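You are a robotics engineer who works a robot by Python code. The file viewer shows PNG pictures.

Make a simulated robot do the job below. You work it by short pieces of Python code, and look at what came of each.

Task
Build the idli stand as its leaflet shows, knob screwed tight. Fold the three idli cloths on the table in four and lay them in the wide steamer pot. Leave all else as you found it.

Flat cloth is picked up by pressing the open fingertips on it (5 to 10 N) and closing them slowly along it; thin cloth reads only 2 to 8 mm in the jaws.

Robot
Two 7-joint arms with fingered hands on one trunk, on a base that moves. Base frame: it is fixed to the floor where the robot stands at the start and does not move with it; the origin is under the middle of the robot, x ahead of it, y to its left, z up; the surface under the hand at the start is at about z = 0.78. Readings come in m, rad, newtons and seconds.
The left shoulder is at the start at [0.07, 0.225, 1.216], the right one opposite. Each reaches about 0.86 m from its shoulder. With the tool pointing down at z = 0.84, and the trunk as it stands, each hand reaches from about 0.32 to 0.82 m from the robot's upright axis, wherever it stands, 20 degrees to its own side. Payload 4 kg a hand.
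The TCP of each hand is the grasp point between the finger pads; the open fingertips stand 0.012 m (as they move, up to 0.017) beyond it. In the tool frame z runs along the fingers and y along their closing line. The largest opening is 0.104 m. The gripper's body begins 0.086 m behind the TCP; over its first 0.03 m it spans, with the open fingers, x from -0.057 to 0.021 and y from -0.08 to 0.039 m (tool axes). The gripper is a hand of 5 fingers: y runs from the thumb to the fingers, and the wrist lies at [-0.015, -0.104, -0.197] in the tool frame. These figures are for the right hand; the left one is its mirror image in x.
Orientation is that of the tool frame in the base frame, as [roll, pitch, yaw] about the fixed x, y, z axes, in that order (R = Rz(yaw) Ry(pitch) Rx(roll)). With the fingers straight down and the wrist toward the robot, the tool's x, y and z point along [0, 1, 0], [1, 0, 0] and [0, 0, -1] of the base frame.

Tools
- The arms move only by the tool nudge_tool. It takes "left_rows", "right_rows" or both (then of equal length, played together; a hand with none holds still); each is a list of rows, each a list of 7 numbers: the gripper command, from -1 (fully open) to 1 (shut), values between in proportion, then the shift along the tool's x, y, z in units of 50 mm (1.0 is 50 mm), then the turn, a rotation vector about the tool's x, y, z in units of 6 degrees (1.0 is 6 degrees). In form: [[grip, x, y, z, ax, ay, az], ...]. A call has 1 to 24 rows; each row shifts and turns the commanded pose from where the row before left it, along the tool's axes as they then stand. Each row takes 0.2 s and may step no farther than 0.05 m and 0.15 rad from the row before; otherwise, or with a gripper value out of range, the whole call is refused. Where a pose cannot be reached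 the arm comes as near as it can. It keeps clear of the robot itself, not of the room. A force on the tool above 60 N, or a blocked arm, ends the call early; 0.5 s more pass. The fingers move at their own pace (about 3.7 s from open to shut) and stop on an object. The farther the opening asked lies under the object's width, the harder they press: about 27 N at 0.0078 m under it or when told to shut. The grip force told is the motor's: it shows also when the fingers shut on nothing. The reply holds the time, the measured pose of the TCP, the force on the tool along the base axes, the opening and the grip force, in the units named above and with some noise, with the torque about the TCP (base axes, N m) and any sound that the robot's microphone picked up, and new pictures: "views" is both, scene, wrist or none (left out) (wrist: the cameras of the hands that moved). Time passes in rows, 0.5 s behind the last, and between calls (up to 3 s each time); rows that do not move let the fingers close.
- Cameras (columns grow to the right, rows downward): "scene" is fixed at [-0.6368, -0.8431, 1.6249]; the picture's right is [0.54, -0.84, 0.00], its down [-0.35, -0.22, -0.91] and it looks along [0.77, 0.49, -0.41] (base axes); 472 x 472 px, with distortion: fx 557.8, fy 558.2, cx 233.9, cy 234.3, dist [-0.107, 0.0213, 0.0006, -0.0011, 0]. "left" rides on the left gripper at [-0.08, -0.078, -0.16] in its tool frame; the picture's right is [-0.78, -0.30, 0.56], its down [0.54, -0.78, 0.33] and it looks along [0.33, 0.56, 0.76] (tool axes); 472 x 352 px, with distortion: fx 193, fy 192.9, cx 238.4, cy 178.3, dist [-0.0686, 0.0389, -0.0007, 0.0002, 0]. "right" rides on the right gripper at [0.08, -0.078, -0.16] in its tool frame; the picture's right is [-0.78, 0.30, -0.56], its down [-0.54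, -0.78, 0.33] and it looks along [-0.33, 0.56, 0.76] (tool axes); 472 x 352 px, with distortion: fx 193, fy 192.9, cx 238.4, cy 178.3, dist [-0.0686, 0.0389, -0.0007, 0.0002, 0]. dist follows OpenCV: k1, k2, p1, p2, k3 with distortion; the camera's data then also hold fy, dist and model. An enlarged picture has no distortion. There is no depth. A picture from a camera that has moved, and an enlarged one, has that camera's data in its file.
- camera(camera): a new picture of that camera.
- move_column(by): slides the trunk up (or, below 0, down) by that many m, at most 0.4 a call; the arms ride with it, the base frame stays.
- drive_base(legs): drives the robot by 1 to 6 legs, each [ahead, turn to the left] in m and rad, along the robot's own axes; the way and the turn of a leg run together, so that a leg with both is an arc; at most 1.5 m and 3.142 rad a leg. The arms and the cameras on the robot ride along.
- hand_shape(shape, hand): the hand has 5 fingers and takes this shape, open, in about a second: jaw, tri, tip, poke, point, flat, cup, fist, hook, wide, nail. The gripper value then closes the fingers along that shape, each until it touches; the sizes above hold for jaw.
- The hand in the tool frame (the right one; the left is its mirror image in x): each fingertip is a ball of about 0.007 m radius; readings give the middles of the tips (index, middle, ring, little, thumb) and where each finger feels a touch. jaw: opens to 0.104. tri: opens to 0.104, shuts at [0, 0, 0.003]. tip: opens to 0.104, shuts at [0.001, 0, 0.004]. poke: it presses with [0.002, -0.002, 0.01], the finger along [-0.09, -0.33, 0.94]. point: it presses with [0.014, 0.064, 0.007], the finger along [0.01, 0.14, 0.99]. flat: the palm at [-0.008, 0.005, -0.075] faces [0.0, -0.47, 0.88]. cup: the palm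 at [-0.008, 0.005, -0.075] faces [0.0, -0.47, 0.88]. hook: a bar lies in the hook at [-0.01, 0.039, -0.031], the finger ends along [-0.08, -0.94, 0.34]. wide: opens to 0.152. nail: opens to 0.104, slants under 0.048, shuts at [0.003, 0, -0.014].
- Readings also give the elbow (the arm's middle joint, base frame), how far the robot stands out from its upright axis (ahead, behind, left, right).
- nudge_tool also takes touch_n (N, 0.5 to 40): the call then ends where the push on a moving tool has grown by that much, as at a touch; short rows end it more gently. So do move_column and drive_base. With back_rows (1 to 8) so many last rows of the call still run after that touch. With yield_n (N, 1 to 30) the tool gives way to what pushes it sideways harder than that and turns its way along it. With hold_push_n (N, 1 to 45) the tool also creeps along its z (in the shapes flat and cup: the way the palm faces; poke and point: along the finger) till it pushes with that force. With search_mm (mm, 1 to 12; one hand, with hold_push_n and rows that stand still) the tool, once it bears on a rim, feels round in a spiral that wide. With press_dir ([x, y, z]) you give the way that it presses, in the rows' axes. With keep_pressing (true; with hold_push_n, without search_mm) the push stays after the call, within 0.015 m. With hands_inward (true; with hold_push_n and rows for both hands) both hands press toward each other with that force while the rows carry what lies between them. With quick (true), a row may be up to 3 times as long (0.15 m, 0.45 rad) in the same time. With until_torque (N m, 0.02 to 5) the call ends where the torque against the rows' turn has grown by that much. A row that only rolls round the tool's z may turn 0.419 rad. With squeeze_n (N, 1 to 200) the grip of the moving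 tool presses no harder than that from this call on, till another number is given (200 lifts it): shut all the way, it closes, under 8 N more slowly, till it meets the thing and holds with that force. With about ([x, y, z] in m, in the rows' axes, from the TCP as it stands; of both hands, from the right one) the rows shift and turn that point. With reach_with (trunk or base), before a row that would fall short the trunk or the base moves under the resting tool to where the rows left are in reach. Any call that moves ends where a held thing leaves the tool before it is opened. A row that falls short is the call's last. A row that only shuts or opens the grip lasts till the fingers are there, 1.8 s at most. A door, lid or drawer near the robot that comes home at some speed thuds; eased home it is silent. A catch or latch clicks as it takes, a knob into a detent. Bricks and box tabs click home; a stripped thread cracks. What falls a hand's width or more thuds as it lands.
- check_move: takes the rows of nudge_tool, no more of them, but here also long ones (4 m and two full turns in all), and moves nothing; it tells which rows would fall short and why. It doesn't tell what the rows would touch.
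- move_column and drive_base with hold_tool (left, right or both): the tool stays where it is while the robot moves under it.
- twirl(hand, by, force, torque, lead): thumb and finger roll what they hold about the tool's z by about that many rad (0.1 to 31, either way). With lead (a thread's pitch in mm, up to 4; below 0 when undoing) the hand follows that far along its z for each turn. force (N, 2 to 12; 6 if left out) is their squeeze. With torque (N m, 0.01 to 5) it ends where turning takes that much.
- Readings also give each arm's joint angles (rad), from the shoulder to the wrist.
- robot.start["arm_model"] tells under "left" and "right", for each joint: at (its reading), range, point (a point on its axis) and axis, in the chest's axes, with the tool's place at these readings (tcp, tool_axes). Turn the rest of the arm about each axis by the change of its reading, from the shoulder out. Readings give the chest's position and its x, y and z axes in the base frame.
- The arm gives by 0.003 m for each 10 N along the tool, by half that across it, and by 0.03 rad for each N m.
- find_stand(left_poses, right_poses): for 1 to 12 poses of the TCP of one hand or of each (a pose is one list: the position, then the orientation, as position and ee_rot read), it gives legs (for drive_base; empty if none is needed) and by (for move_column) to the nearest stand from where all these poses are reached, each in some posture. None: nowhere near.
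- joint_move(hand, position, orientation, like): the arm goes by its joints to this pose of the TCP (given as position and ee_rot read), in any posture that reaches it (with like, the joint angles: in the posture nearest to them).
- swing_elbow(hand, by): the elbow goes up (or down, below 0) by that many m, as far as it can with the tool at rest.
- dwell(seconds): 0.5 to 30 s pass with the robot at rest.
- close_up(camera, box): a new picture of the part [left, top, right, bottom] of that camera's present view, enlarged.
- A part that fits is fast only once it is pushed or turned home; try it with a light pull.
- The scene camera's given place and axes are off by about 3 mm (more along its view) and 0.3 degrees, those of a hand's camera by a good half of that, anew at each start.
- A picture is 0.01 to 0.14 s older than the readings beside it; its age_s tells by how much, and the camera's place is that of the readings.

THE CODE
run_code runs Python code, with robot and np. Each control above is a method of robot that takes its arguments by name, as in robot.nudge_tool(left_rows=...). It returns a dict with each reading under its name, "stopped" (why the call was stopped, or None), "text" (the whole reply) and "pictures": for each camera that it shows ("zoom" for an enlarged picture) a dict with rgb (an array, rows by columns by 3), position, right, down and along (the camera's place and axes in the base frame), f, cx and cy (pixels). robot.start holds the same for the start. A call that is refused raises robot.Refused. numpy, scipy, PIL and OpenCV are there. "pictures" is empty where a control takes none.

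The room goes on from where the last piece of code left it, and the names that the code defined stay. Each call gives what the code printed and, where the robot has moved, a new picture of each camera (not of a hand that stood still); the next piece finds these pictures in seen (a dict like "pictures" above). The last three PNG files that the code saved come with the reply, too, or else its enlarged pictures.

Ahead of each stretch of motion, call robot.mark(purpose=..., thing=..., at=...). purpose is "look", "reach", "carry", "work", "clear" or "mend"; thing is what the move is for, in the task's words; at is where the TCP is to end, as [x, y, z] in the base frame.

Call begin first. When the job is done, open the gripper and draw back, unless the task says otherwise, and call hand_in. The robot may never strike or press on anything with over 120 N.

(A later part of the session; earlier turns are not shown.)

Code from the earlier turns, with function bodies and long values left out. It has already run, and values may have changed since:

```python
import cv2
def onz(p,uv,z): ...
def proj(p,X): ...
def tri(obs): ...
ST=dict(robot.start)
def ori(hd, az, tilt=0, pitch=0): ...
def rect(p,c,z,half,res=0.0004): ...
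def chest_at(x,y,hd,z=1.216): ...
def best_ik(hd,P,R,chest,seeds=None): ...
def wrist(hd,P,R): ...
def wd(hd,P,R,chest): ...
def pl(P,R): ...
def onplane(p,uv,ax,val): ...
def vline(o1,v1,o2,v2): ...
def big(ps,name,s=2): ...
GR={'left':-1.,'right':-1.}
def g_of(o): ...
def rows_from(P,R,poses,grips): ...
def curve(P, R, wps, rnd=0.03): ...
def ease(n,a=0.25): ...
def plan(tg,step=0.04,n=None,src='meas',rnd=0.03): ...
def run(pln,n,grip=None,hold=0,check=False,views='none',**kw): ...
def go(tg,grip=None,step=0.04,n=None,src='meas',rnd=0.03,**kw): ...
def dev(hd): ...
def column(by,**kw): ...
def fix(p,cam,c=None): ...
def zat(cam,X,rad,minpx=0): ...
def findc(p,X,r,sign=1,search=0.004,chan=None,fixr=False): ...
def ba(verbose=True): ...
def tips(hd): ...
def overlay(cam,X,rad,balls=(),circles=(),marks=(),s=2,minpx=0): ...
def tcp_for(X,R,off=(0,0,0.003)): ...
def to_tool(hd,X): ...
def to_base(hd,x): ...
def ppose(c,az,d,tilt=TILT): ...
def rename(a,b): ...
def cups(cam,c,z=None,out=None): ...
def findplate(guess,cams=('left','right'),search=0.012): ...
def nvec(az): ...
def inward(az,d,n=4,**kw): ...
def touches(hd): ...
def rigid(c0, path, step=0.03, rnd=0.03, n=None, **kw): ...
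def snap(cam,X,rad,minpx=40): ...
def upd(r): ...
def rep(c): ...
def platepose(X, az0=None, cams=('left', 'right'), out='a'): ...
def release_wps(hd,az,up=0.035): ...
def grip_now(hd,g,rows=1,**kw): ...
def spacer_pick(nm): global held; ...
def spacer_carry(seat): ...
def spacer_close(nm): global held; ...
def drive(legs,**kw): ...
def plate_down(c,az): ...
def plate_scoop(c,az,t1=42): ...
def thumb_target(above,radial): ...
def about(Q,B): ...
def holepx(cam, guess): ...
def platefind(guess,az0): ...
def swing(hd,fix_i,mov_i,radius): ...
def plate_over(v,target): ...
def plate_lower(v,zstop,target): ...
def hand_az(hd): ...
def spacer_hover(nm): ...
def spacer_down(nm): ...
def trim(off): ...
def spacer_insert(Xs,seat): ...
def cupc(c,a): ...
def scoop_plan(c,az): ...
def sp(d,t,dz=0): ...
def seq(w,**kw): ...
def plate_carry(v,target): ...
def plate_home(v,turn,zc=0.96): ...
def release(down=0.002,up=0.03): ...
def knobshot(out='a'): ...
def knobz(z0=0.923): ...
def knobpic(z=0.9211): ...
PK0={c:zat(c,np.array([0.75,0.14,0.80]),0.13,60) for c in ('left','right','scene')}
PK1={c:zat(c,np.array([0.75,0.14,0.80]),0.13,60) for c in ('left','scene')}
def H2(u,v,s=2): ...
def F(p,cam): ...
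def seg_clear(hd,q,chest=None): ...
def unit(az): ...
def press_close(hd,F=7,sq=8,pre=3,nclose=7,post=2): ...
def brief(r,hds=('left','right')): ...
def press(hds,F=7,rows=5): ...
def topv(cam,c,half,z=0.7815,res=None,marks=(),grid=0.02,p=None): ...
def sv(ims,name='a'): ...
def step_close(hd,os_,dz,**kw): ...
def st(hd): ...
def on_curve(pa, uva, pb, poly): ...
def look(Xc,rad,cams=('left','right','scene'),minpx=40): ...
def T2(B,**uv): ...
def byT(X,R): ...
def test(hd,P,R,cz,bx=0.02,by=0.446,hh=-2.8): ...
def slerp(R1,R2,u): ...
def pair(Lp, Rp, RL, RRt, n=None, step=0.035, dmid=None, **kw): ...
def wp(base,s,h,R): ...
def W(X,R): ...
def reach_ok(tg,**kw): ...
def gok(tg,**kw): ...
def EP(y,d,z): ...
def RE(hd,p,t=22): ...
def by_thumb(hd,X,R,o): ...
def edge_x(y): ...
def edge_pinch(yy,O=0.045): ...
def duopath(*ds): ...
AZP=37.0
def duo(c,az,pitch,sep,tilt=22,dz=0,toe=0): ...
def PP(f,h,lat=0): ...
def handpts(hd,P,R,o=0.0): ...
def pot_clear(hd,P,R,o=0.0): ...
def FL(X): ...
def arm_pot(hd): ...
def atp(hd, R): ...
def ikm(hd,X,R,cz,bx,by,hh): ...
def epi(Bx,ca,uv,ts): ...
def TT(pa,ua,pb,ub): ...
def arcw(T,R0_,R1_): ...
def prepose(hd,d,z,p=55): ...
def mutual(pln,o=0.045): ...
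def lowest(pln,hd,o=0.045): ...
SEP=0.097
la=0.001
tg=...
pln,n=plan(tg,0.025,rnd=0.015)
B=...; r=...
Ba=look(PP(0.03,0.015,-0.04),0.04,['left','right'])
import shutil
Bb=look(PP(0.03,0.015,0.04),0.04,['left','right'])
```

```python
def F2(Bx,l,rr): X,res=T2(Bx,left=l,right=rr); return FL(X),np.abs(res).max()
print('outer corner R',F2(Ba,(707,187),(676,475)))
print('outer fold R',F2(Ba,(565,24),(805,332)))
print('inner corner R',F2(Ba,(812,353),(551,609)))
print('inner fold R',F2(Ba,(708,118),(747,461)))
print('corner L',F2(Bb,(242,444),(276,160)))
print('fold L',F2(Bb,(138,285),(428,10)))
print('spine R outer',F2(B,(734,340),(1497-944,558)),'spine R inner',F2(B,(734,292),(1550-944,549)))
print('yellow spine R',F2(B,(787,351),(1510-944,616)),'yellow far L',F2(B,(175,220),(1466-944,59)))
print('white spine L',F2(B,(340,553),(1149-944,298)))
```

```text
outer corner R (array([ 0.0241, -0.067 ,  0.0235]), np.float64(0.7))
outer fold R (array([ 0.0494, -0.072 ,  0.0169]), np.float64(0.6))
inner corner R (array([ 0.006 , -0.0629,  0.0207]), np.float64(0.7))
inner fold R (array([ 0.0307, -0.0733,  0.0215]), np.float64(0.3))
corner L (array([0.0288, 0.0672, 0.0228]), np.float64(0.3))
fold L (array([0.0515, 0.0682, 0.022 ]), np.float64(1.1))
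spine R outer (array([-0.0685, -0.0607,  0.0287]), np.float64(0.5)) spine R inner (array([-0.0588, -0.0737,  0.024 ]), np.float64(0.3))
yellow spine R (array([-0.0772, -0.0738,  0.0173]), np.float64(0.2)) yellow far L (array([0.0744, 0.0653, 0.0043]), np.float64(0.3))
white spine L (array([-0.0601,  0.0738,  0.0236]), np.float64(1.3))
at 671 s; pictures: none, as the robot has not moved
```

```python
def oc(pa,uv,pb,poly):
    X,e=on_curve(pa,H2(*uv),pb,[H2(*p) for p in poly]); return FL(X),round(float(e),1)
print('base layer right edge')
for uv in [(850,322),(900,372),(935,405)]:
    print(oc(Ba['left'],uv,Ba['right'],[(747,461),(720,505),(680,552),(630,615),(590,665),(562,700)]))
# stereo by warping onto planes: weave correlation
def patch(p,f,lat,h,rad=0.008,n=64):
    g=np.linspace(-rad,rad,n); X=np.array([PP(f+a,h,lat+b) for a in g for b in g])
    uv=proj(p,X).astype(np.float32).reshape(n,n,2)
    im=p['rgb'].astype(np.float32).mean(2); out=cv2.remap(im,uv[...,0],uv[...,1],cv2.INTER_LINEAR,borderValue=np.nan)
    return out
def depth(Bx,f,lat,hs=np.arange(0.008,0.032,0.0004)):
    sc=[]
    for h in hs:
        a,b=patch(Bx['left'],f,lat,h),patch(Bx['right'],f,lat,h)
        if np.isnan(a).any() or np.isnan(b).any(): sc.append(-1); continue
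        a=cv2.GaussianBlur(a,(0,0),1)-cv2.GaussianBlur(a,(0,0),8); b=cv2.GaussianBlur(b,(0,0),1)-cv2.GaussianBlur(b,(0,0),8)
        sc.append((a*b).sum()/np.sqrt((a*a).sum()*(b*b).sum()))
    sc=np.array(sc); pk=[i for i in range(1,len(sc)-1) if sc[i]>sc[i-1] and sc[i]>=sc[i+1]]; pk.sort(key=lambda i:-sc[i])
    return [(round(float(hs[i]),4),round(float(sc[i]),2)) for i in pk[:3]]
Bc=look(PP(0.01,0.018,-0.04),0.04,['left','right']); Bd=look(PP(0.015,0.018,0.04),0.04,['left','right'])
for lat,Bx in ((-0.05,Bc),(-0.03,Bc),(0.025,Bd),(0.045,Bd),(0.055,Bd)):
    for f in (-0.008,0.005,0.018,0.038): print(lat,f,depth(Bx,f,lat))
for uv in [(700,408),(550,458),(400,535),(250,600)]: print('inner edge',FL(onz(Ba['left'],H2(*uv),0.805)))
for uv in [(320,385),(450,372),(600,310),(800,220)]: print('inner edge',FL(onz(Bb['left'],H2(*uv),0.805)))
```

```text
base layer right edge
(array([ 0.0085, -0.0705,  0.0136]), 0.3)
(array([ 0.0012, -0.0693,  0.0161]), 0.2)
(array([-0.0033, -0.0689,  0.0171]), 17.4)
{'left': True, 'right': True}
{'left': True, 'right': True}
-0.05 -0.008 [(0.0252, 0.23), (0.0164, 0.11)]
-0.05 0.005 []
-0.05 0.018 [(0.02, 0.7), (0.0292, 0.65)]
-0.05 0.038 [(0.0124, 0.41), (0.0184, 0.22)]
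-0.03 -0.008 [(0.022, 0.53), (0.0144, 0.52), (0.0292, 0.49)]
-0.03 0.005 [(0.0144, 0.61), (0.0212, 0.31), (0.028, 0.04)]
-0.03 0.018 [(0.0132, 0.67), (0.0244, 0.54)]
-0.03 0.038 [(0.0188, 0.28), (0.0124, 0.15)]
0.025 -0.008 [(0.0144, 0.54), (0.022, 0.35), (0.0292, 0.33)]
0.025 0.005 [(0.0152, 0.65), (0.0224, 0.59), (0.03, 0.47)]
0.025 0.018 [(0.0152, 0.4), (0.0224, 0.25), (0.0292, -0.14)]
0.025 0.038 [(0.0104, 0.5), (0.0176, 0.48), (0.0236, 0.4)]
0.045 -0.008 [(0.024, -0.29)]
0.045 0.005 [(0.0156, 0.25), (0.0228, 0.15), (0.03, -0.03)]
0.045 0.018 [(0.0216, -0.15), (0.026, -0.26)]
0.045 0.038 [(0.0232, 0.54), (0.0208, 0.54), (0.014, 0.44)]
0.055 -0.008 [(0.0116, 0.64), (0.0244, -0.18)]
0.055 0.005 [(0.0112, 0.66), (0.0312, 0.24), (0.0212, 0.19)]
0.055 0.018 [(0.01, 0.72), (0.0184, -0.04)]
0.055 0.038 [(0.0112, 0.46), (0.0188, 0.4)]
inner edge [ 0.0074 -0.0511  0.02  ]
inner edge [ 0.0112 -0.0366  0.02  ]
inner edge [ 0.0129 -0.0201  0.02  ]
inner edge [ 0.0155 -0.0042  0.02  ]
inner edge [0.0306 0.0565 0.02  ]
inner edge [0.024  0.0435 0.02  ]
inner edge [0.0207 0.026  0.02  ]
inner edge [0.0171 0.0025 0.02  ]
at 671 s; pictures: a.png
```

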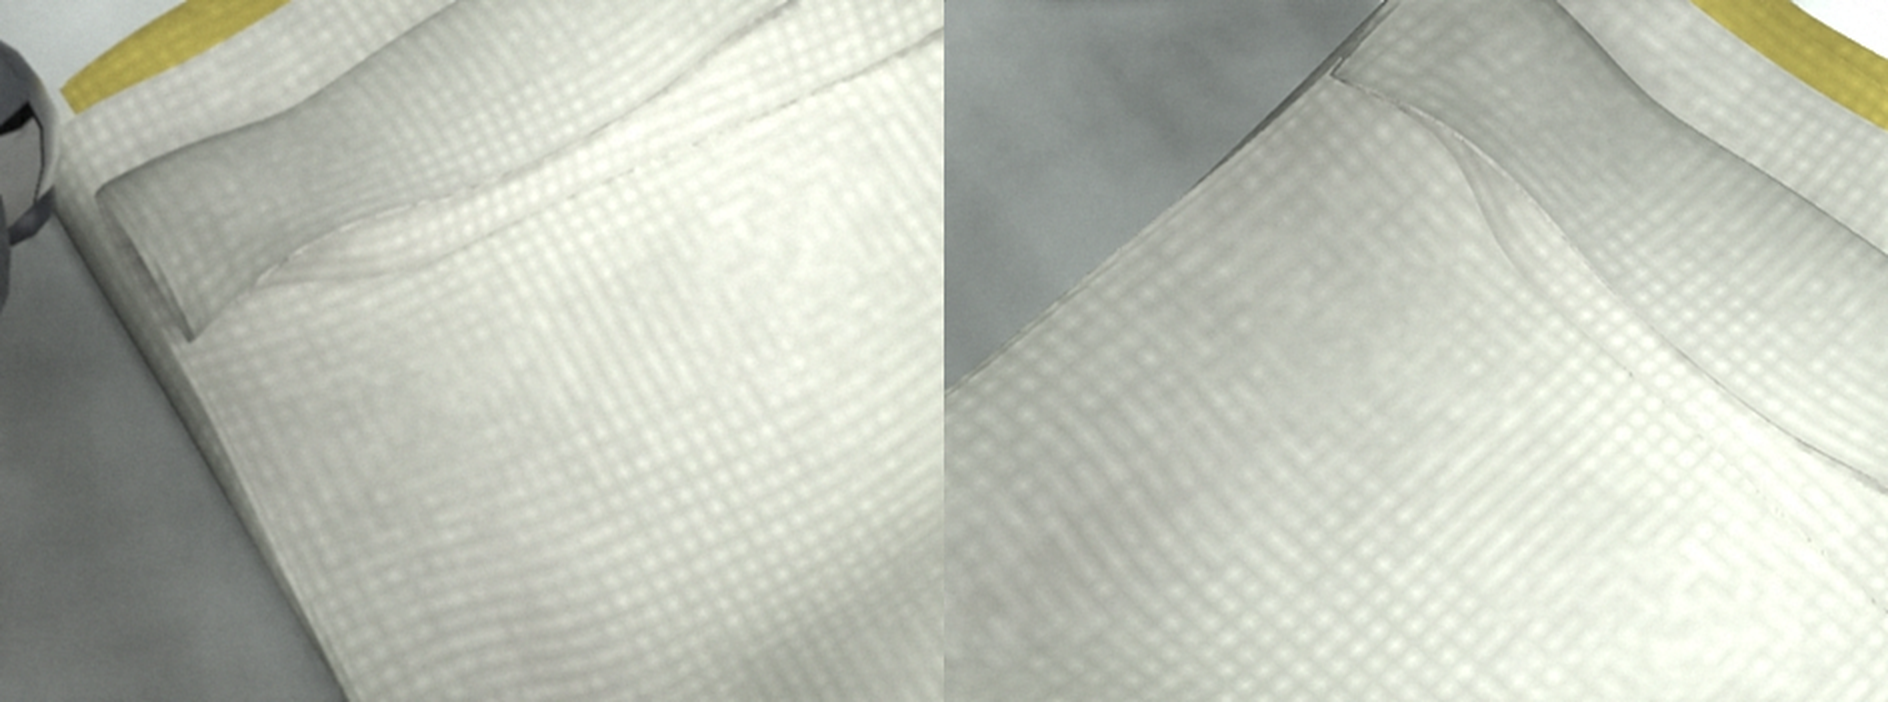

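```python
def thumbs(f,h,o,pitch,tilt,toe,ll=0.05,lr=-0.052,dfl=0.0):
    RLx=ori('left',AZP-toe,tilt,pitch); RRx=ori('right',AZP+toe,tilt,pitch)
    return {'left':(by_thumb('left',PP(f+dfl,h,ll),RLx,o),RLx),'right':(by_thumb('right',PP(f,h,lr),RRx,o),RRx)}
o=0.022
for pitch,tilt,toe in [(25,12,12),(20,12,12),(20,10,8),(15,12,12),(20,13,16),(25,12,20)]:
    out=[]
    for f,h in [(-0.008,0.021),(0.03,0.023),(0.06,0.028)]:
        d=thumbs(f,h,o,pitch,tilt,toe,dfl=0.012 if f<0.05 else 0)
        out.append((pot_clear('left',*d['left'],o),pot_clear('right',*d['right'],o),mutual({hd:(0,0,[d[hd]]) for hd in d},o)[0]))
    print(pitch,tilt,toe,[[(float(a[0]),a[1]),(float(b[0]),b[1]),float(c)] for a,b,c in out])
print(ST['left_fingertips'],ST['right_fingertips'])
```

```text
25 12 12 [[(0.0088, 20), (0.0039, 19), 0.019], [(0.0039, 10), (0.0083, 10), 0.019], [(-0.0067, 10), (-0.0082, 10), 0.018]]
20 12 12 [[(0.0149, 13), (0.0082, 19), 0.014], [(0.002, 10), (0.0068, 10), 0.014], [(-0.0093, 10), (-0.01, 10), 0.013]]
20 10 8 [[(0.0186, 13), (0.0119, 19), -0.014], [(0.0042, 10), (0.0087, 10), -0.014], [(-0.0064, 10), (-0.0078, 10), -0.016]]
15 12 12 [[(0.0166, 13), (0.0133, 19), 0.009], [(-0.0001, 10), (0.0052, 10), 0.009], [(-0.01, 10), (-0.01, 10), 0.008]]
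20 13 16 [[(0.0131, 13), (0.0057, 19), 0.037], [(0.0008, 10), (0.0061, 10), 0.037], [(-0.01, 10), (-0.01, 10), 0.037]]
25 12 20 [[(0.0085, 19), (0.0004, 19), 0.044], [(0.0032, 10), (0.0083, 10), 0.044], [(-0.0083, 10), (-0.0092, 10), 0.043]]
[[-0.0086, 0.0178, 0.0041], [0.009, 0.0184, 0.0044], [0.0251, -0.0068, -0.0548], [0.0362, -0.0072, -0.0623], [0.0001, -0.0189, 0.0033]] [[0.0092, 0.019, 0.004], [-0.0088, 0.0194, 0.0036], [-0.0251, -0.0072, -0.0565], [-0.0362, -0.0078, -0.062], [-0.0003, -0.0181, 0.0038]]
at 671 s; pictures: none, as the robot has not moved
```

```python
o=0.02
def tst(seq):
    out=[]
    for a in seq:
        d=thumbs(*a); out.append((pot_clear('left',*d['left'],o),pot_clear('right',*d['right'],o),mutual({hd:(0,0,[d[hd]]) for hd in d},o)[0]))
    print([[(float(a[0]),a[1]),(float(b[0]),b[1]),float(c)] for a,b,c in out])
for pe,te,toe in [(30,10,22),(32,8,25),(35,10,22),(28,12,20)]:
    seq=[(-0.006,0.021,o,18,12,13,0.046,-0.05,0.012),(0.03,0.022,o,24,11,17,0.04,-0.042,0.008),(0.058,0.027,o,pe,te,toe,0.031,-0.031,0.0)]
    tst(seq)
```

```text
[[(0.0181, 13), (0.0118, 19), 0.011], [(0.0147, 10), (0.0162, 20), 0.016], [(0.0104, 10), (0.0104, 10), 0.004]]
[[(0.0181, 13), (0.0118, 19), 0.011], [(0.0147, 10), (0.0162, 20), 0.016], [(0.0126, 10), (0.0126, 10), 0.001]]
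[[(0.0181, 13), (0.0118, 19), 0.011], [(0.0147, 10), (0.0162, 20), 0.016], [(0.0066, 20), (0.0066, 20), 0.006]]
[[(0.0181, 13), (0.0118, 19), 0.011], [(0.0147, 10), (0.0162, 20), 0.016], [(0.0081, 10), (0.0081, 10), 0.006]]
at 671 s; pictures: none, as the robot has not moved
```

```python
s0=thumbs(-0.008,0.06,o,14,12,13,0.05,-0.052,0.012)
s1=thumbs(-0.008,0.0215,o,18,12,13,0.047,-0.05,0.012)
s2=thumbs(0.012,0.021,o,21,11.5,15,0.044,-0.048,0.012)
s3=thumbs(0.028,0.022,o,24,11,17,0.04,-0.043,0.009)
tg=duopath(s0,s1); pln,n=plan(tg,0.025); print(mutual(pln,o).min(),[min(pot_clear(hd,P,R,o)[0] for P,R in pln[hd][2]) for hd in pln])
robot.mark(purpose='mend',thing='white idli cloth (turn its end forward)',at=[float(v) for v in PP(0.04,0.03)])
r=gok(tg,grip={'left':g_of(o),'right':g_of(o)},step=0.025); brief(r); print(FL(tips('left')[4]),FL(tips('right')[4]))
r=go(duopath(s2,s3),step=0.008,rnd=0.005); brief(r); print(FL(tips('left')[4]),FL(tips('right')[4]),arm_pot('left'),arm_pot('right'))
B=look(PP(0.02,0.02),0.09,['left','right'])
```

```text
0.012 [np.float64(0.0177), np.float64(0.0107)]
left [0.4393 0.8828 0.8142] F [0.8, -0.8, -0.8] open 0.0198 ff 0.1 el [-0.028, 0.922, 1.022] None
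right [0.4836 0.8037 0.8141] F [1.5, -1.5, 0.2] open 0.0205 ff 0.0 el [0.244, 0.398, 1.003] None
t 673.3 stop None clear 0.231 {}
[0.0054 0.046  0.0211] [-0.0077 -0.05    0.021 ]
left [0.4682 0.8957 0.8177] F [0.3, -0.3, -1.3] open 0.0198 ff 0.0 el [-0.012, 0.918, 1.027] None
right [0.5073 0.8302 0.8182] F [0.3, -1.4, -1.0] open 0.0205 ff 0.1 el [0.279, 0.407, 1.016] None
t 675.2 stop None clear 0.235 {}
[0.0375 0.0399 0.0229] [ 0.0284 -0.0439  0.0235] 0.028 0.032
{'left': True, 'right': True}
at 675 s; pictures: scene, right, left, a.png
```

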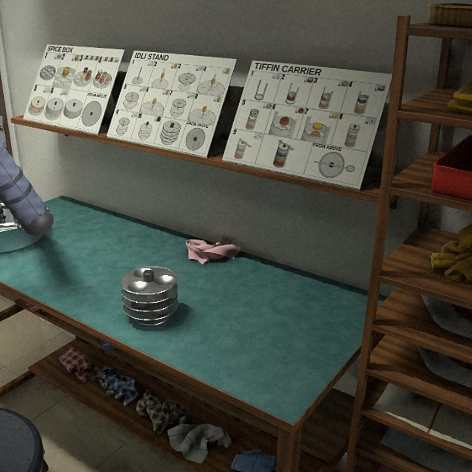

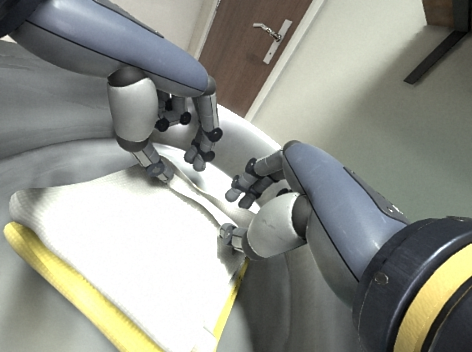

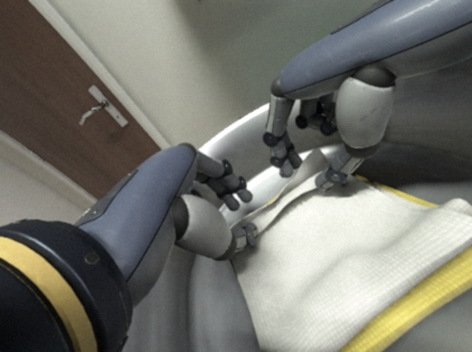

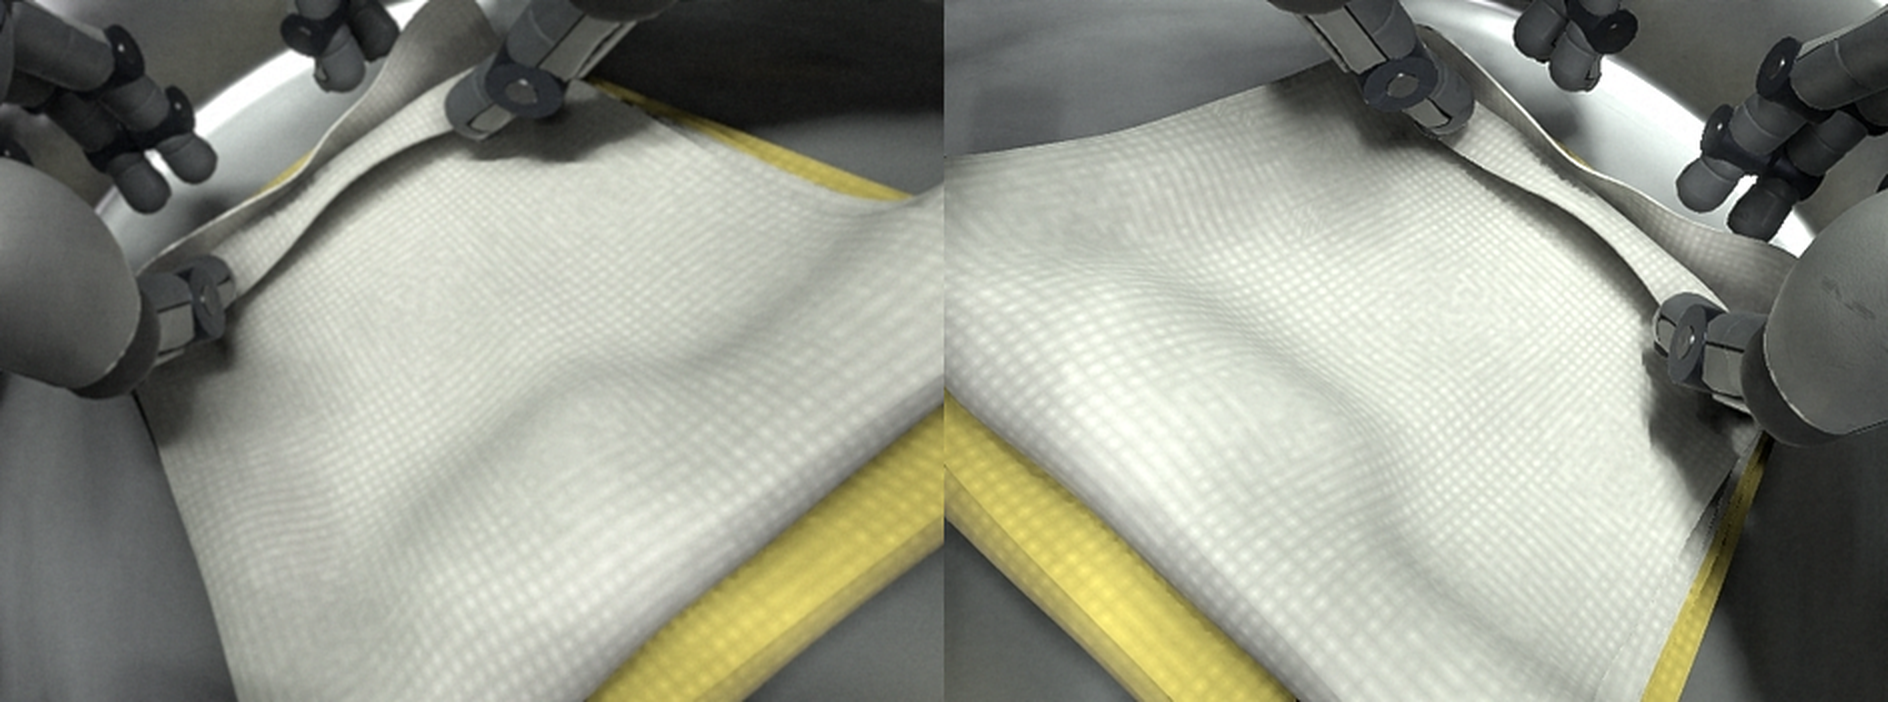

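```python
s4=thumbs(0.044,0.0225,o,25.5,10.5,20,0.036,-0.037,0.005)
s5=thumbs(0.058,0.0235,o,27,10.3,23,0.0315,-0.0315,0.001)
tg=duopath(s4,s5); pln,n=plan(tg,0.008,rnd=0.005); print(mutual(pln,o).min(),[min(pot_clear(hd,P,R,o)[0] for P,R in pln[hd][2]) for hd in pln])
r=gok(tg,step=0.008,rnd=0.005); brief(r); print(FL(tips('left')[4]),FL(tips('right')[4]),arm_pot('left'),arm_pot('right'))
B=look(PP(0.05,0.02),0.07,['left','right'])
```

```text
0.002 [np.float64(0.0073), np.float64(0.0081)]
left [0.4915 0.9011 0.8189] F [-0.2, -1.2, -1.5] open 0.0198 ff 0.0 el [0.011, 0.927, 1.04] None
right [0.5217 0.8583 0.8185] F [-0.2, -0.8, -1.1] open 0.0205 ff 0.0 el [0.342, 0.42, 1.053] None
t 676.9 stop None clear 0.255 {}
[0.0602 0.0313 0.0235] [ 0.0579 -0.0315  0.0229] 0.019 0.018
{'left': True, 'right': True}
at 677 s; pictures: scene, right, left, a.png
```

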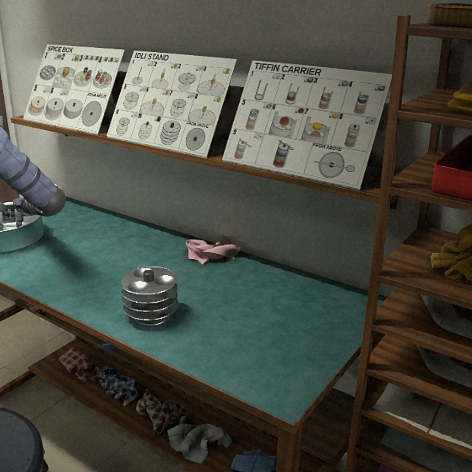

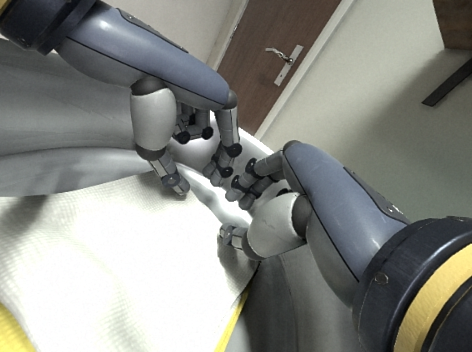

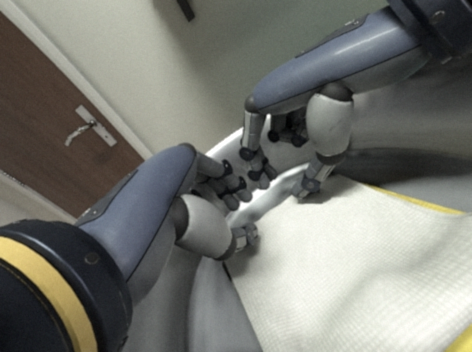

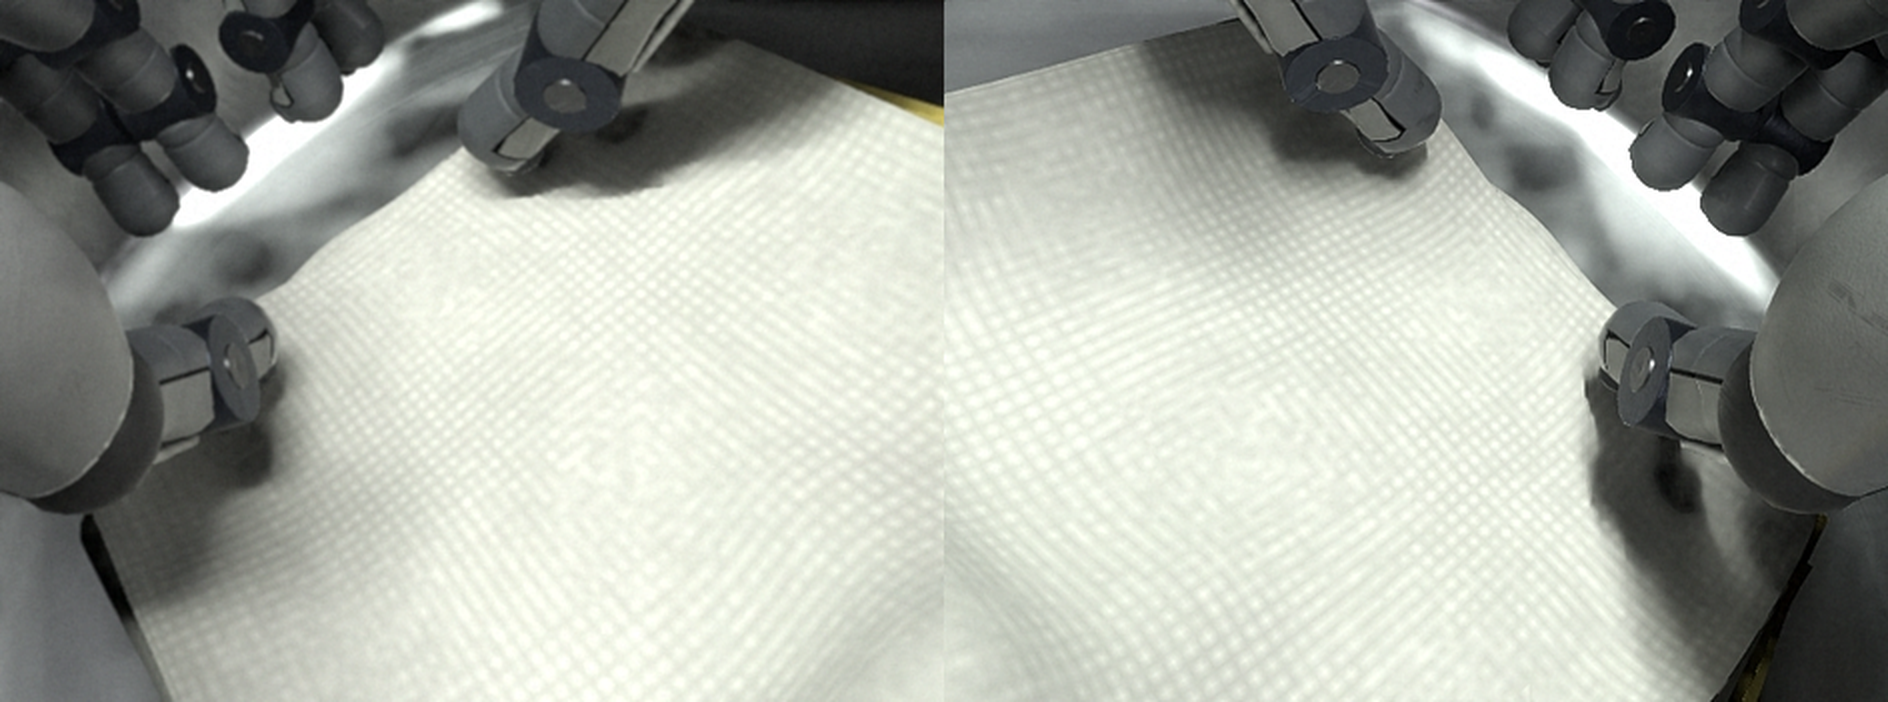

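```python
tg=duopath(thumbs(0.054,0.06,o,22,11,21,0.036,-0.036),duo(PP(0.04,0.125),AZP,14,0.115,13,toe=15),duo(PP(0.01,0.18),AZP,10,0.16,16,toe=10))
pln,n=plan(tg,0.03,rnd=0.02); print(mutual(pln,o).min(),[min(pot_clear(hd,P,R,o)[0] for P,R in pln[hd][2]) for hd in pln])
robot.mark(purpose='clear',thing='white idli cloth (folded in four, in the pot)',at=[float(v) for v in PP(0.01,0.18)])
r=gok(tg,step=0.03,rnd=0.02); brief(r)
B=look(PP(0.0,0.02),0.12,['left','right'])
big([PK0,PK1],'c',2) if isinstance(PK0,dict) else print(type(PK0))
```

```text
0.005 [np.float64(0.0084), np.float64(0.0092)]
left [0.407  0.9062 0.9682] F [-0.7, -1.4, -2.3] open 0.0198 ff 0.0 el [-0.029, 1.029, 1.095] None
right [0.5055 0.7768 0.9689] F [3.3, -0.4, -1.2] open 0.0205 ff 0.0 el [0.32, 0.37, 1.046] None
t 678.9 stop None clear 0.208 {}
{'left': True, 'right': True}
Traceback (most recent call last):
  File "code223", line 6, in <module>
    big([PK0,PK1],'c',2) if isinstance(PK0,dict) else print(type(PK0))
    ~~~^^^^^^^^^^^^^^^^^
  File "code14", line 4, in big
    H=max(p['rgb'].shape[0] for p in ps)
  File "code14", line 4, in <genexpr>
    H=max(p['rgb'].shape[0] for p in ps)
          ~^^^^^^^
KeyError: 'rgb'
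at 679 s; pictures: scene, right, left, a.png
```

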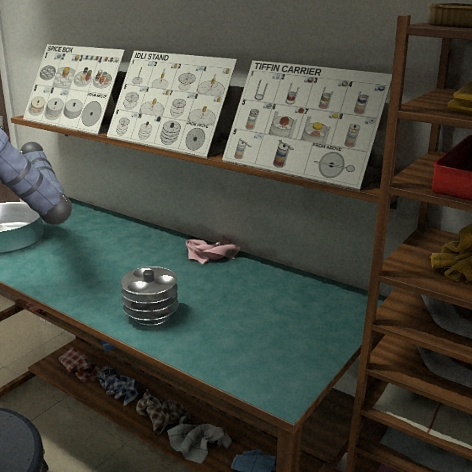

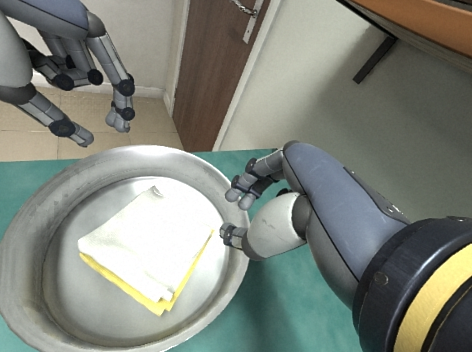

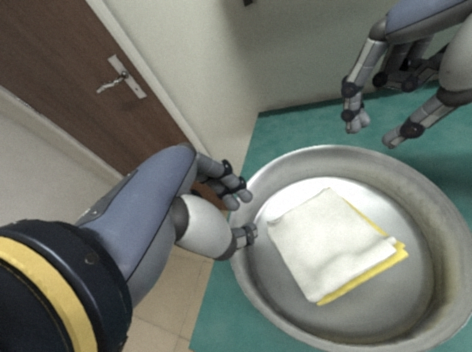

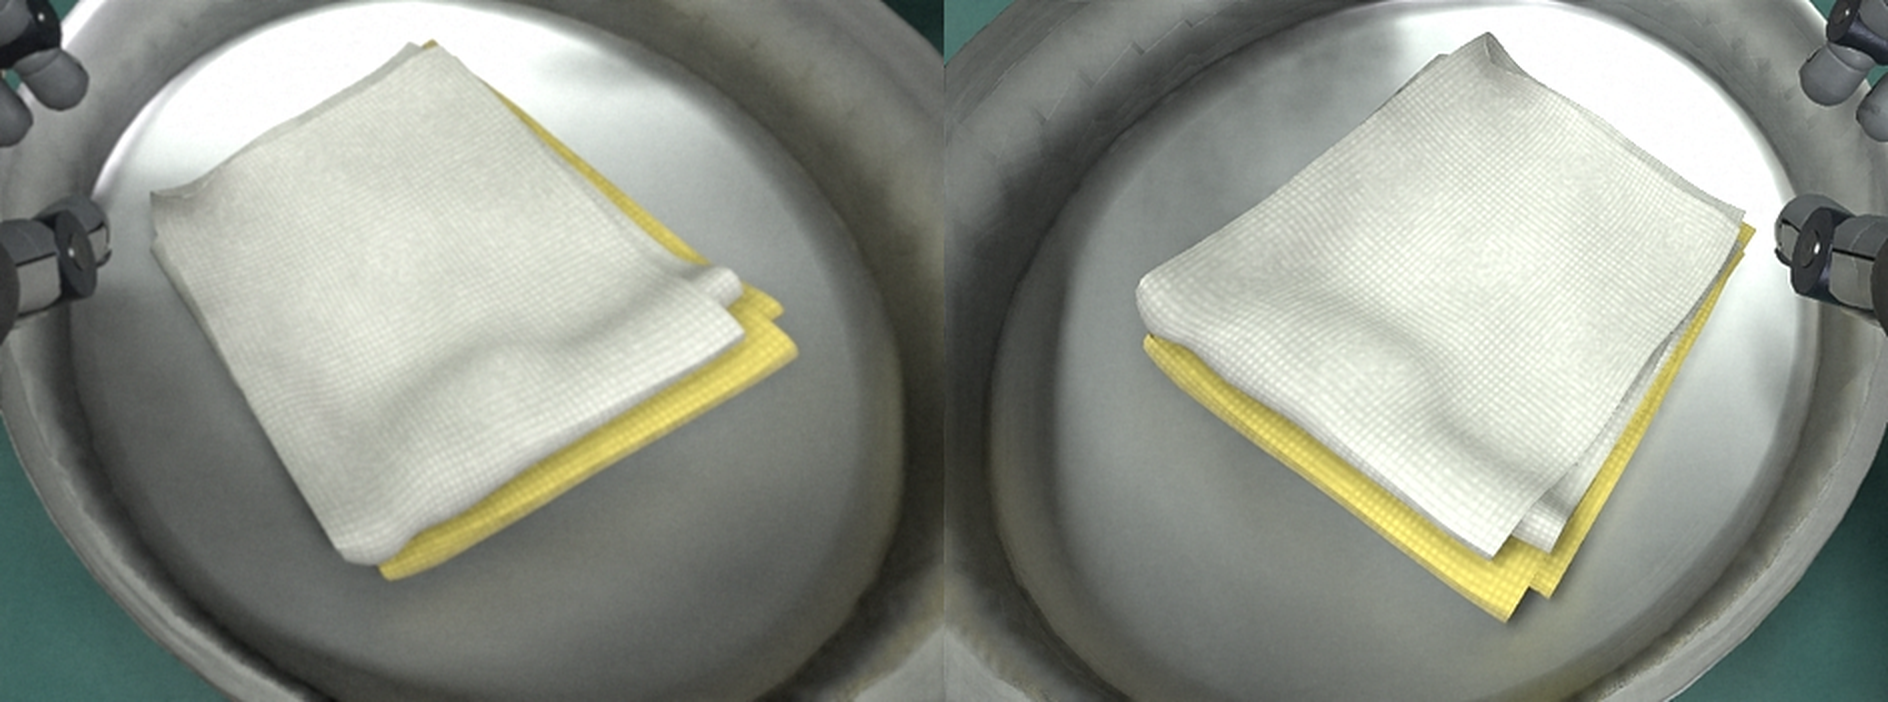

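```python
print({k:(None if v is None else v['position']) for k,v in PK0.items()},{k:(None if v is None else v['position']) for k,v in PK1.items()})
Bs=look(np.array([0.745,0.13,0.80]),0.09,['scene'])
big([p for k,p in PK0.items() if p is not None and k!='scene'],'a',2)
big([p for k,p in PK1.items() if p is not None and k!='scene'],'c',2)
```

```text
{'left': array([0.3216, 0.2501, 1.1678]), 'right': array([ 0.3131, -0.0195,  1.1659]), 'scene': array([-0.6368, -0.8431,  1.6249])} {'left': array([0.3557, 0.6754, 1.1672]), 'scene': array([-0.6368, -0.8431,  1.6249])}
{'scene': True}
at 679 s; pictures: b.png, a.png, c.png
```

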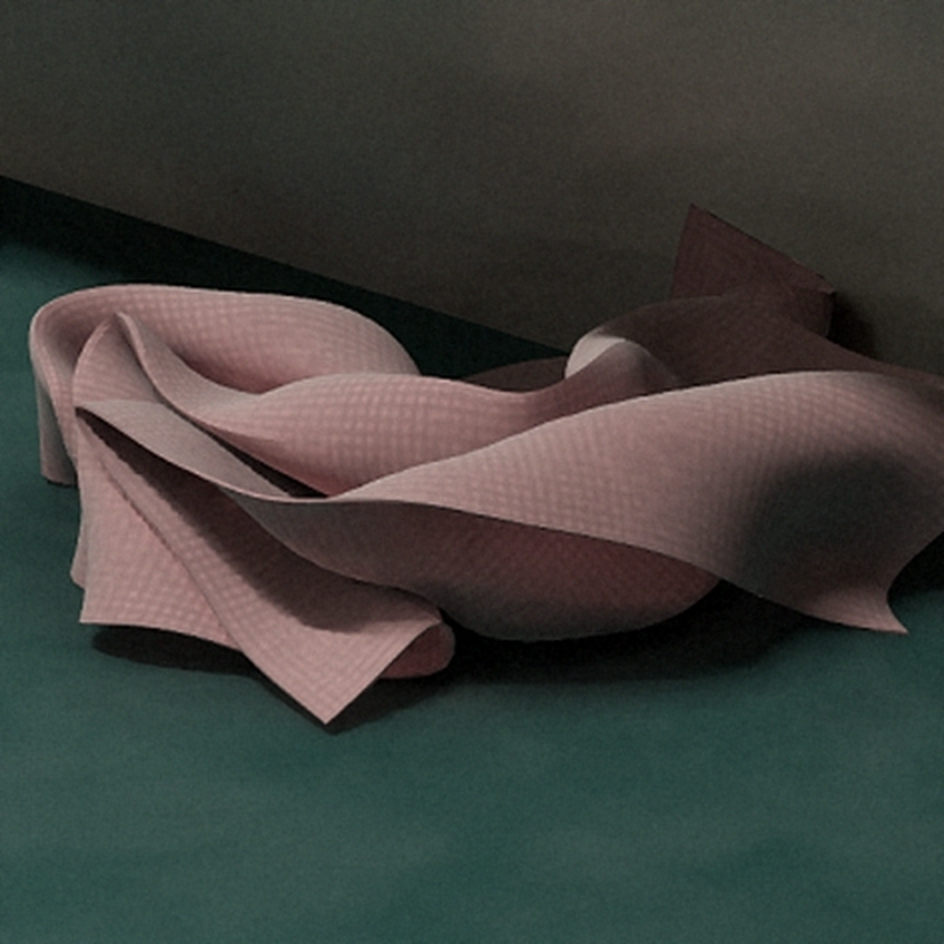

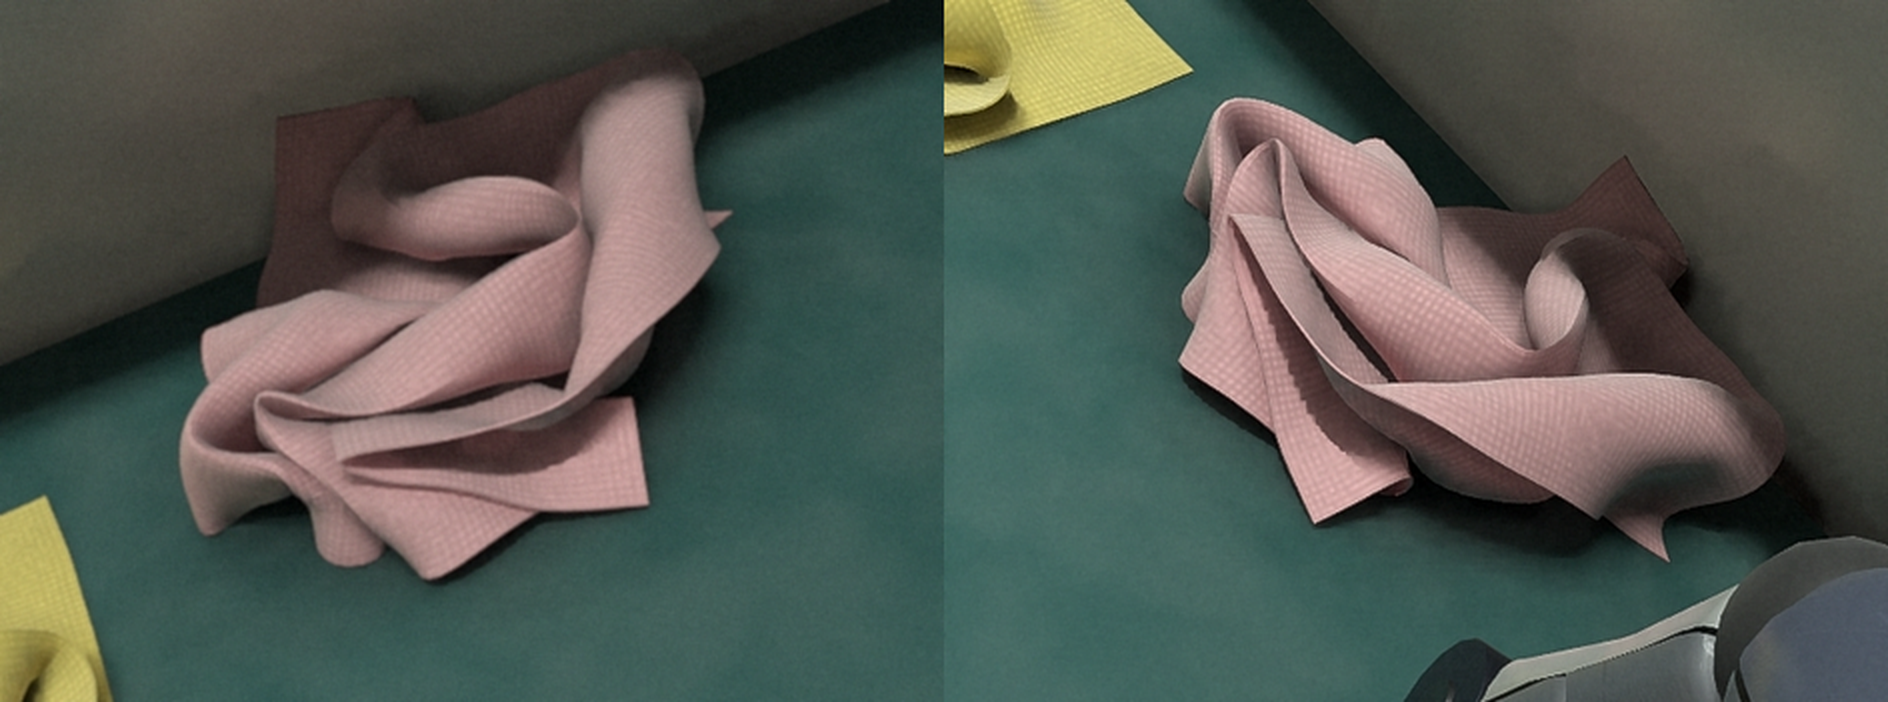

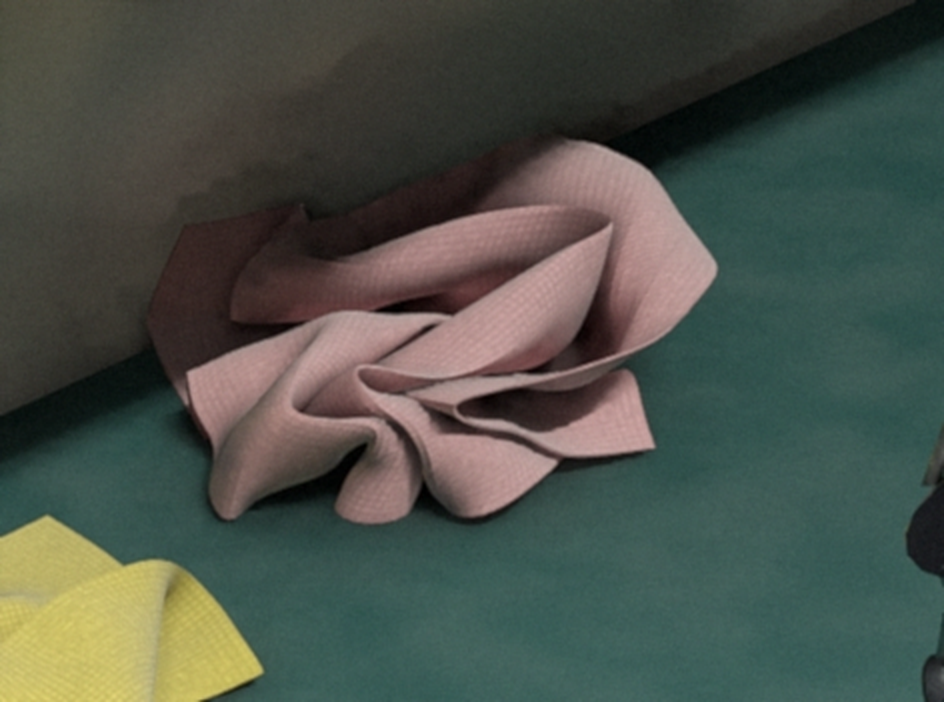

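```python
PL=fix(PK0['left'],'left'); PR=fix(PK0['right'],'right'); PM=fix(PK1['left'],'left'); PS=Bs['scene']
def TN(*a):
    X,res=tri([(p,H2(*u)) for p,u in a]); return X.round(4),np.abs(res).max().round(1)
print('K1',TN((PL,(649,505)),(PR,(371,524)),(PS,(326,724)),(PM,(655,448))))
print('K1 roll top',TN((PL,(634,397)),(PR,(462,478)),(PS,(438,621))))
print('stand fold',TN((PL,(343,462)),(PR,(283,214)),(PS,(77,408)),(PM,(455,408))))
print('K2',TN((PL,(733,211)),(PR,(725,563)),(PS,(908,632))))
print('wall corner',TN((PL,(277,117)),(PR,(681,154)),(PS,(692,203)),(PM,(186,224))))
def OC(pa,uv,pb,poly):
    X,e=on_curve(pa,H2(*uv),pb,[H2(*p) for p in poly]); return X.round(4),round(float(e),1)
e1L=[(649,505),(590,511),(540,512),(490,503),(440,489),(390,479),(350,474)]
for uv in [(290,690),(250,657),(225,630),(195,580),(160,535),(120,485)]: print('K1 edge up',OC(PS,uv,PL,e1L))
e2L=[(649,505),(644,465),(639,430),(634,397)]
for uv in [(355,697),(385,667),(415,638)]: print('K1 edge side',OC(PS,uv,PL,e2L))
e3L=[(343,462),(400,450),(470,437),(530,420),(565,400),(600,368),(650,325),(690,287),(720,247),(712,228),(733,211)]
for uv in [(150,453),(230,489),(320,501),(450,509),(600,540),(720,577),(800,609),(860,625)]: print('K1-K2 edge',OC(PS,uv,PL,e3L))
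print('K2 other edge',OC(PS,(886,600),PR,[(725,563),(719,540),(720,517),(760,507),(800,495)]),OC(PS,(905,565),PR,[(725,563),(719,540),(720,517),(760,507),(800,495)]))
```

```text
K1 (array([0.6737, 0.1151, 0.7833]), np.float64(0.8))
K1 roll top (array([0.698 , 0.1071, 0.7965]), np.float64(0.7))
stand fold (array([0.6947, 0.1869, 0.8204]), np.float64(1.8))
K2 (array([0.7654, 0.0468, 0.7818]), np.float64(0.2))
wall corner (array([0.8511, 0.152 , 0.8118]), np.float64(0.7))
K1 edge up (array([0.6924, 0.137 , 0.7762]), 0.1)
K1 edge up (array([0.6864, 0.1416, 0.7845]), 0.0)
K1 edge up (array([0.6853, 0.1464, 0.7893]), 0.0)
K1 edge up (array([0.6908, 0.1571, 0.7944]), 0.1)
K1 edge up (array([0.6901, 0.1644, 0.8021]), 0.1)
K1 edge up (array([0.6908, 0.1739, 0.8097]), 0.1)
K1 edge side (array([0.6798, 0.1129, 0.787 ]), 0.2)
K1 edge side (array([0.6863, 0.1107, 0.791 ]), 0.1)
K1 edge side (array([0.6931, 0.1086, 0.7946]), 0.1)
K1-K2 edge (array([0.6832, 0.1608, 0.8229]), 0.0)
K1-K2 edge (array([0.6789, 0.1394, 0.8229]), 0.0)
K1-K2 edge (array([0.6842, 0.123 , 0.8226]), 0.0)
K1-K2 edge (array([0.6932, 0.1002, 0.8233]), 0.2)
K1-K2 edge (array([0.712 , 0.08  , 0.8146]), 0.2)
K1-K2 edge (array([0.7316, 0.0666, 0.8023]), 0.1)
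K1-K2 edge (array([0.7484, 0.0599, 0.7904]), 0.2)
K1-K2 edge (array([0.7612, 0.0549, 0.7829]), 0.1)
K2 other edge (array([0.7689, 0.054 , 0.7851]), 0.0) (array([0.777 , 0.055 , 0.7888]), 0.1)
at 679 s; pictures: none, as the robot has not moved
```

```python
for az,t,p in [(80,-35,10),(75,-25,12),(70,-30,15)]:
    R=ori('right',az,t,p); P=np.array([0.686,0.118,0.795])
    for bx,by,hh,cz in [(0.025,0.60,0,1.313),(0.025,0.60,0,1.2),(0.03,0.54,0,1.25),(0.03,0.48,0,1.313),(0.03,0.48,0,1.27)]:
        test('right',P,R,cz,bx,by,hh)
print(ST['right_joint angles'])
```

```text
right [0.686 0.118 0.795] bx 0.025 cz 1.313 err 0.0440 marg 0.09 q [ 0.86  0.58 -0.98  0.13 -0.65  1.    0.41] elbow [0.32 0.21 1.14] clear 0.05
right [0.686 0.118 0.795] bx 0.025 cz 1.2 err 0.0059 marg 0.11 q [ 1.02  0.66 -0.93  0.15 -0.83  1.22  0.58] elbow [0.33 0.19 1.07] clear 0.03
right [0.686 0.118 0.795] bx 0.03 cz 1.25 err 0.0002 marg 0.35 q [ 0.87  0.66 -0.96  0.38 -0.76  1.03  0.62] elbow [0.31 0.12 1.08] clear 0.03
right [0.686 0.118 0.795] bx 0.03 cz 1.313 err 0.0016 marg 0.15 q [ 0.84  0.47 -0.9   0.19 -0.76  0.99  0.47] elbow [0.33 0.12 1.12] clear 0.05
right [0.686 0.118 0.795] bx 0.03 cz 1.27 err 0.0000 marg 0.61 q [ 0.75  0.68 -0.92  0.65 -0.83  0.84  0.73] elbow [0.29 0.06 1.08] clear 0.03
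right [0.686 0.118 0.795] bx 0.025 cz 1.313 err 0.0506 marg 0.09 q [ 0.89  0.58 -1.    0.13 -0.73  1.    0.63] elbow [0.32 0.21 1.14] clear 0.06
right [0.686 0.118 0.795] bx 0.025 cz 1.2 err 0.0144 marg 0.10 q [ 1.07  0.66 -1.21  0.13 -0.65  1.21  0.78] elbow [0.34 0.19 1.08] clear 0.05
right [0.686 0.118 0.795] bx 0.03 cz 1.25 err 0.0045 marg 0.12 q [ 0.98  0.57 -1.14  0.15 -0.68  1.14  0.75] elbow [0.34 0.15 1.1 ] clear 0.05
right [0.686 0.118 0.795] bx 0.03 cz 1.313 err 0.0086 marg 0.10 q [ 0.9   0.46 -1.11  0.14 -0.65  1.    0.68] elbow [0.34 0.13 1.13] clear 0.06
right [0.686 0.118 0.795] bx 0.03 cz 1.27 err 0.0001 marg 0.46 q [ 0.85  0.62 -0.98  0.5  -0.86  0.94  0.91] elbow [0.32 0.08 1.09] clear 0.05
right [0.686 0.118 0.795] bx 0.025 cz 1.313 err 0.0403 marg 0.09 q [ 0.85  0.59 -1.09  0.13 -0.46  0.95  0.54] elbow [0.32 0.21 1.13] clear 0.04
right [0.686 0.118 0.795] bx 0.025 cz 1.2 err 0.0015 marg 0.16 q [ 0.99  0.68 -0.95  0.19 -0.75  1.15  0.75] elbow [0.32 0.18 1.06] clear 0.02
right [0.686 0.118 0.795] bx 0.03 cz 1.25 err 0.0001 marg 0.46 q [ 0.8   0.7  -0.91  0.5  -0.74  0.93  0.81] elbow [0.3  0.11 1.08] clear 0.02
right [0.686 0.118 0.795] bx 0.03 cz 1.313 err 0.0002 marg 0.30 q [ 0.77  0.52 -0.87  0.34 -0.72  0.88  0.66] elbow [0.31 0.1  1.11] clear 0.04
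right [0.686 0.118 0.795] bx 0.03 cz 1.27 err 0.0000 marg 0.68 q [ 0.71  0.69 -0.88  0.71 -0.81  0.75  0.9 ] elbow [0.28 0.06 1.08] clear 0.02
[0.318, 0.532, -0.367, 1.841, 0.646, -1.047, 0.358]
at 679 s; pictures: none, as the robot has not moved
```

```python
for az,t,p in [(-25,0,45),(-30,0,45),(-25,-10,45),(-20,0,35)]:
    test('right',np.array([0.69,0.148,0.822]),ori('right',az,t,p),1.313,0.025,0.60,0)
robot.mark(purpose='reach',thing='pink idli cloth',at=[0.69,0.148,0.822])
r=drive([[0.075,-0.632]]); brief(r)
B=look(np.array([0.70,0.14,0.81]),0.07,['left','right','scene'])
```

```text
right [0.69  0.148 0.822] bx 0.025 cz 1.313 err 0.0000 marg 0.71 q [ 0.4   0.5  -0.57  0.85 -1.42 -0.57  2.3 ] elbow [0.22 0.23 1.05] clear 0.04
right [0.69  0.148 0.822] bx 0.025 cz 1.313 err 0.0000 marg 0.80 q [ 0.4   0.44 -0.51  0.84 -1.37 -0.63  2.19] elbow [0.23 0.24 1.04] clear 0.06
right [0.69  0.148 0.822] bx 0.025 cz 1.313 err 0.0000 marg 0.78 q [ 0.43  0.43 -0.56  0.82 -1.3  -0.71  2.03] elbow [0.24 0.25 1.04] clear 0.07
right [0.69  0.148 0.822] bx 0.025 cz 1.313 err 0.0000 marg 0.74 q [ 0.32  0.33  0.    0.96 -0.89 -0.15  1.26] elbow [0.21 0.27 1.02] clear 0.05
base [0.0167, 0.5982, -0.005] None
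left [0.583  0.5931 0.9672] F [-1.3, -0.5, 0.2] open 0.0198 ff 0.0 el [0.304, 0.95, 1.095] None
right [0.5852 0.4315 0.9678] F [1.0, -1.2, -0.4] open 0.0205 ff 0.1 el [0.194, 0.214, 1.045] None
t 681.3 stop None clear 0.129 {}
{'left': True, 'right': True, 'scene': True}
at 681 s; pictures: scene, right, left, a.png, b.png
```

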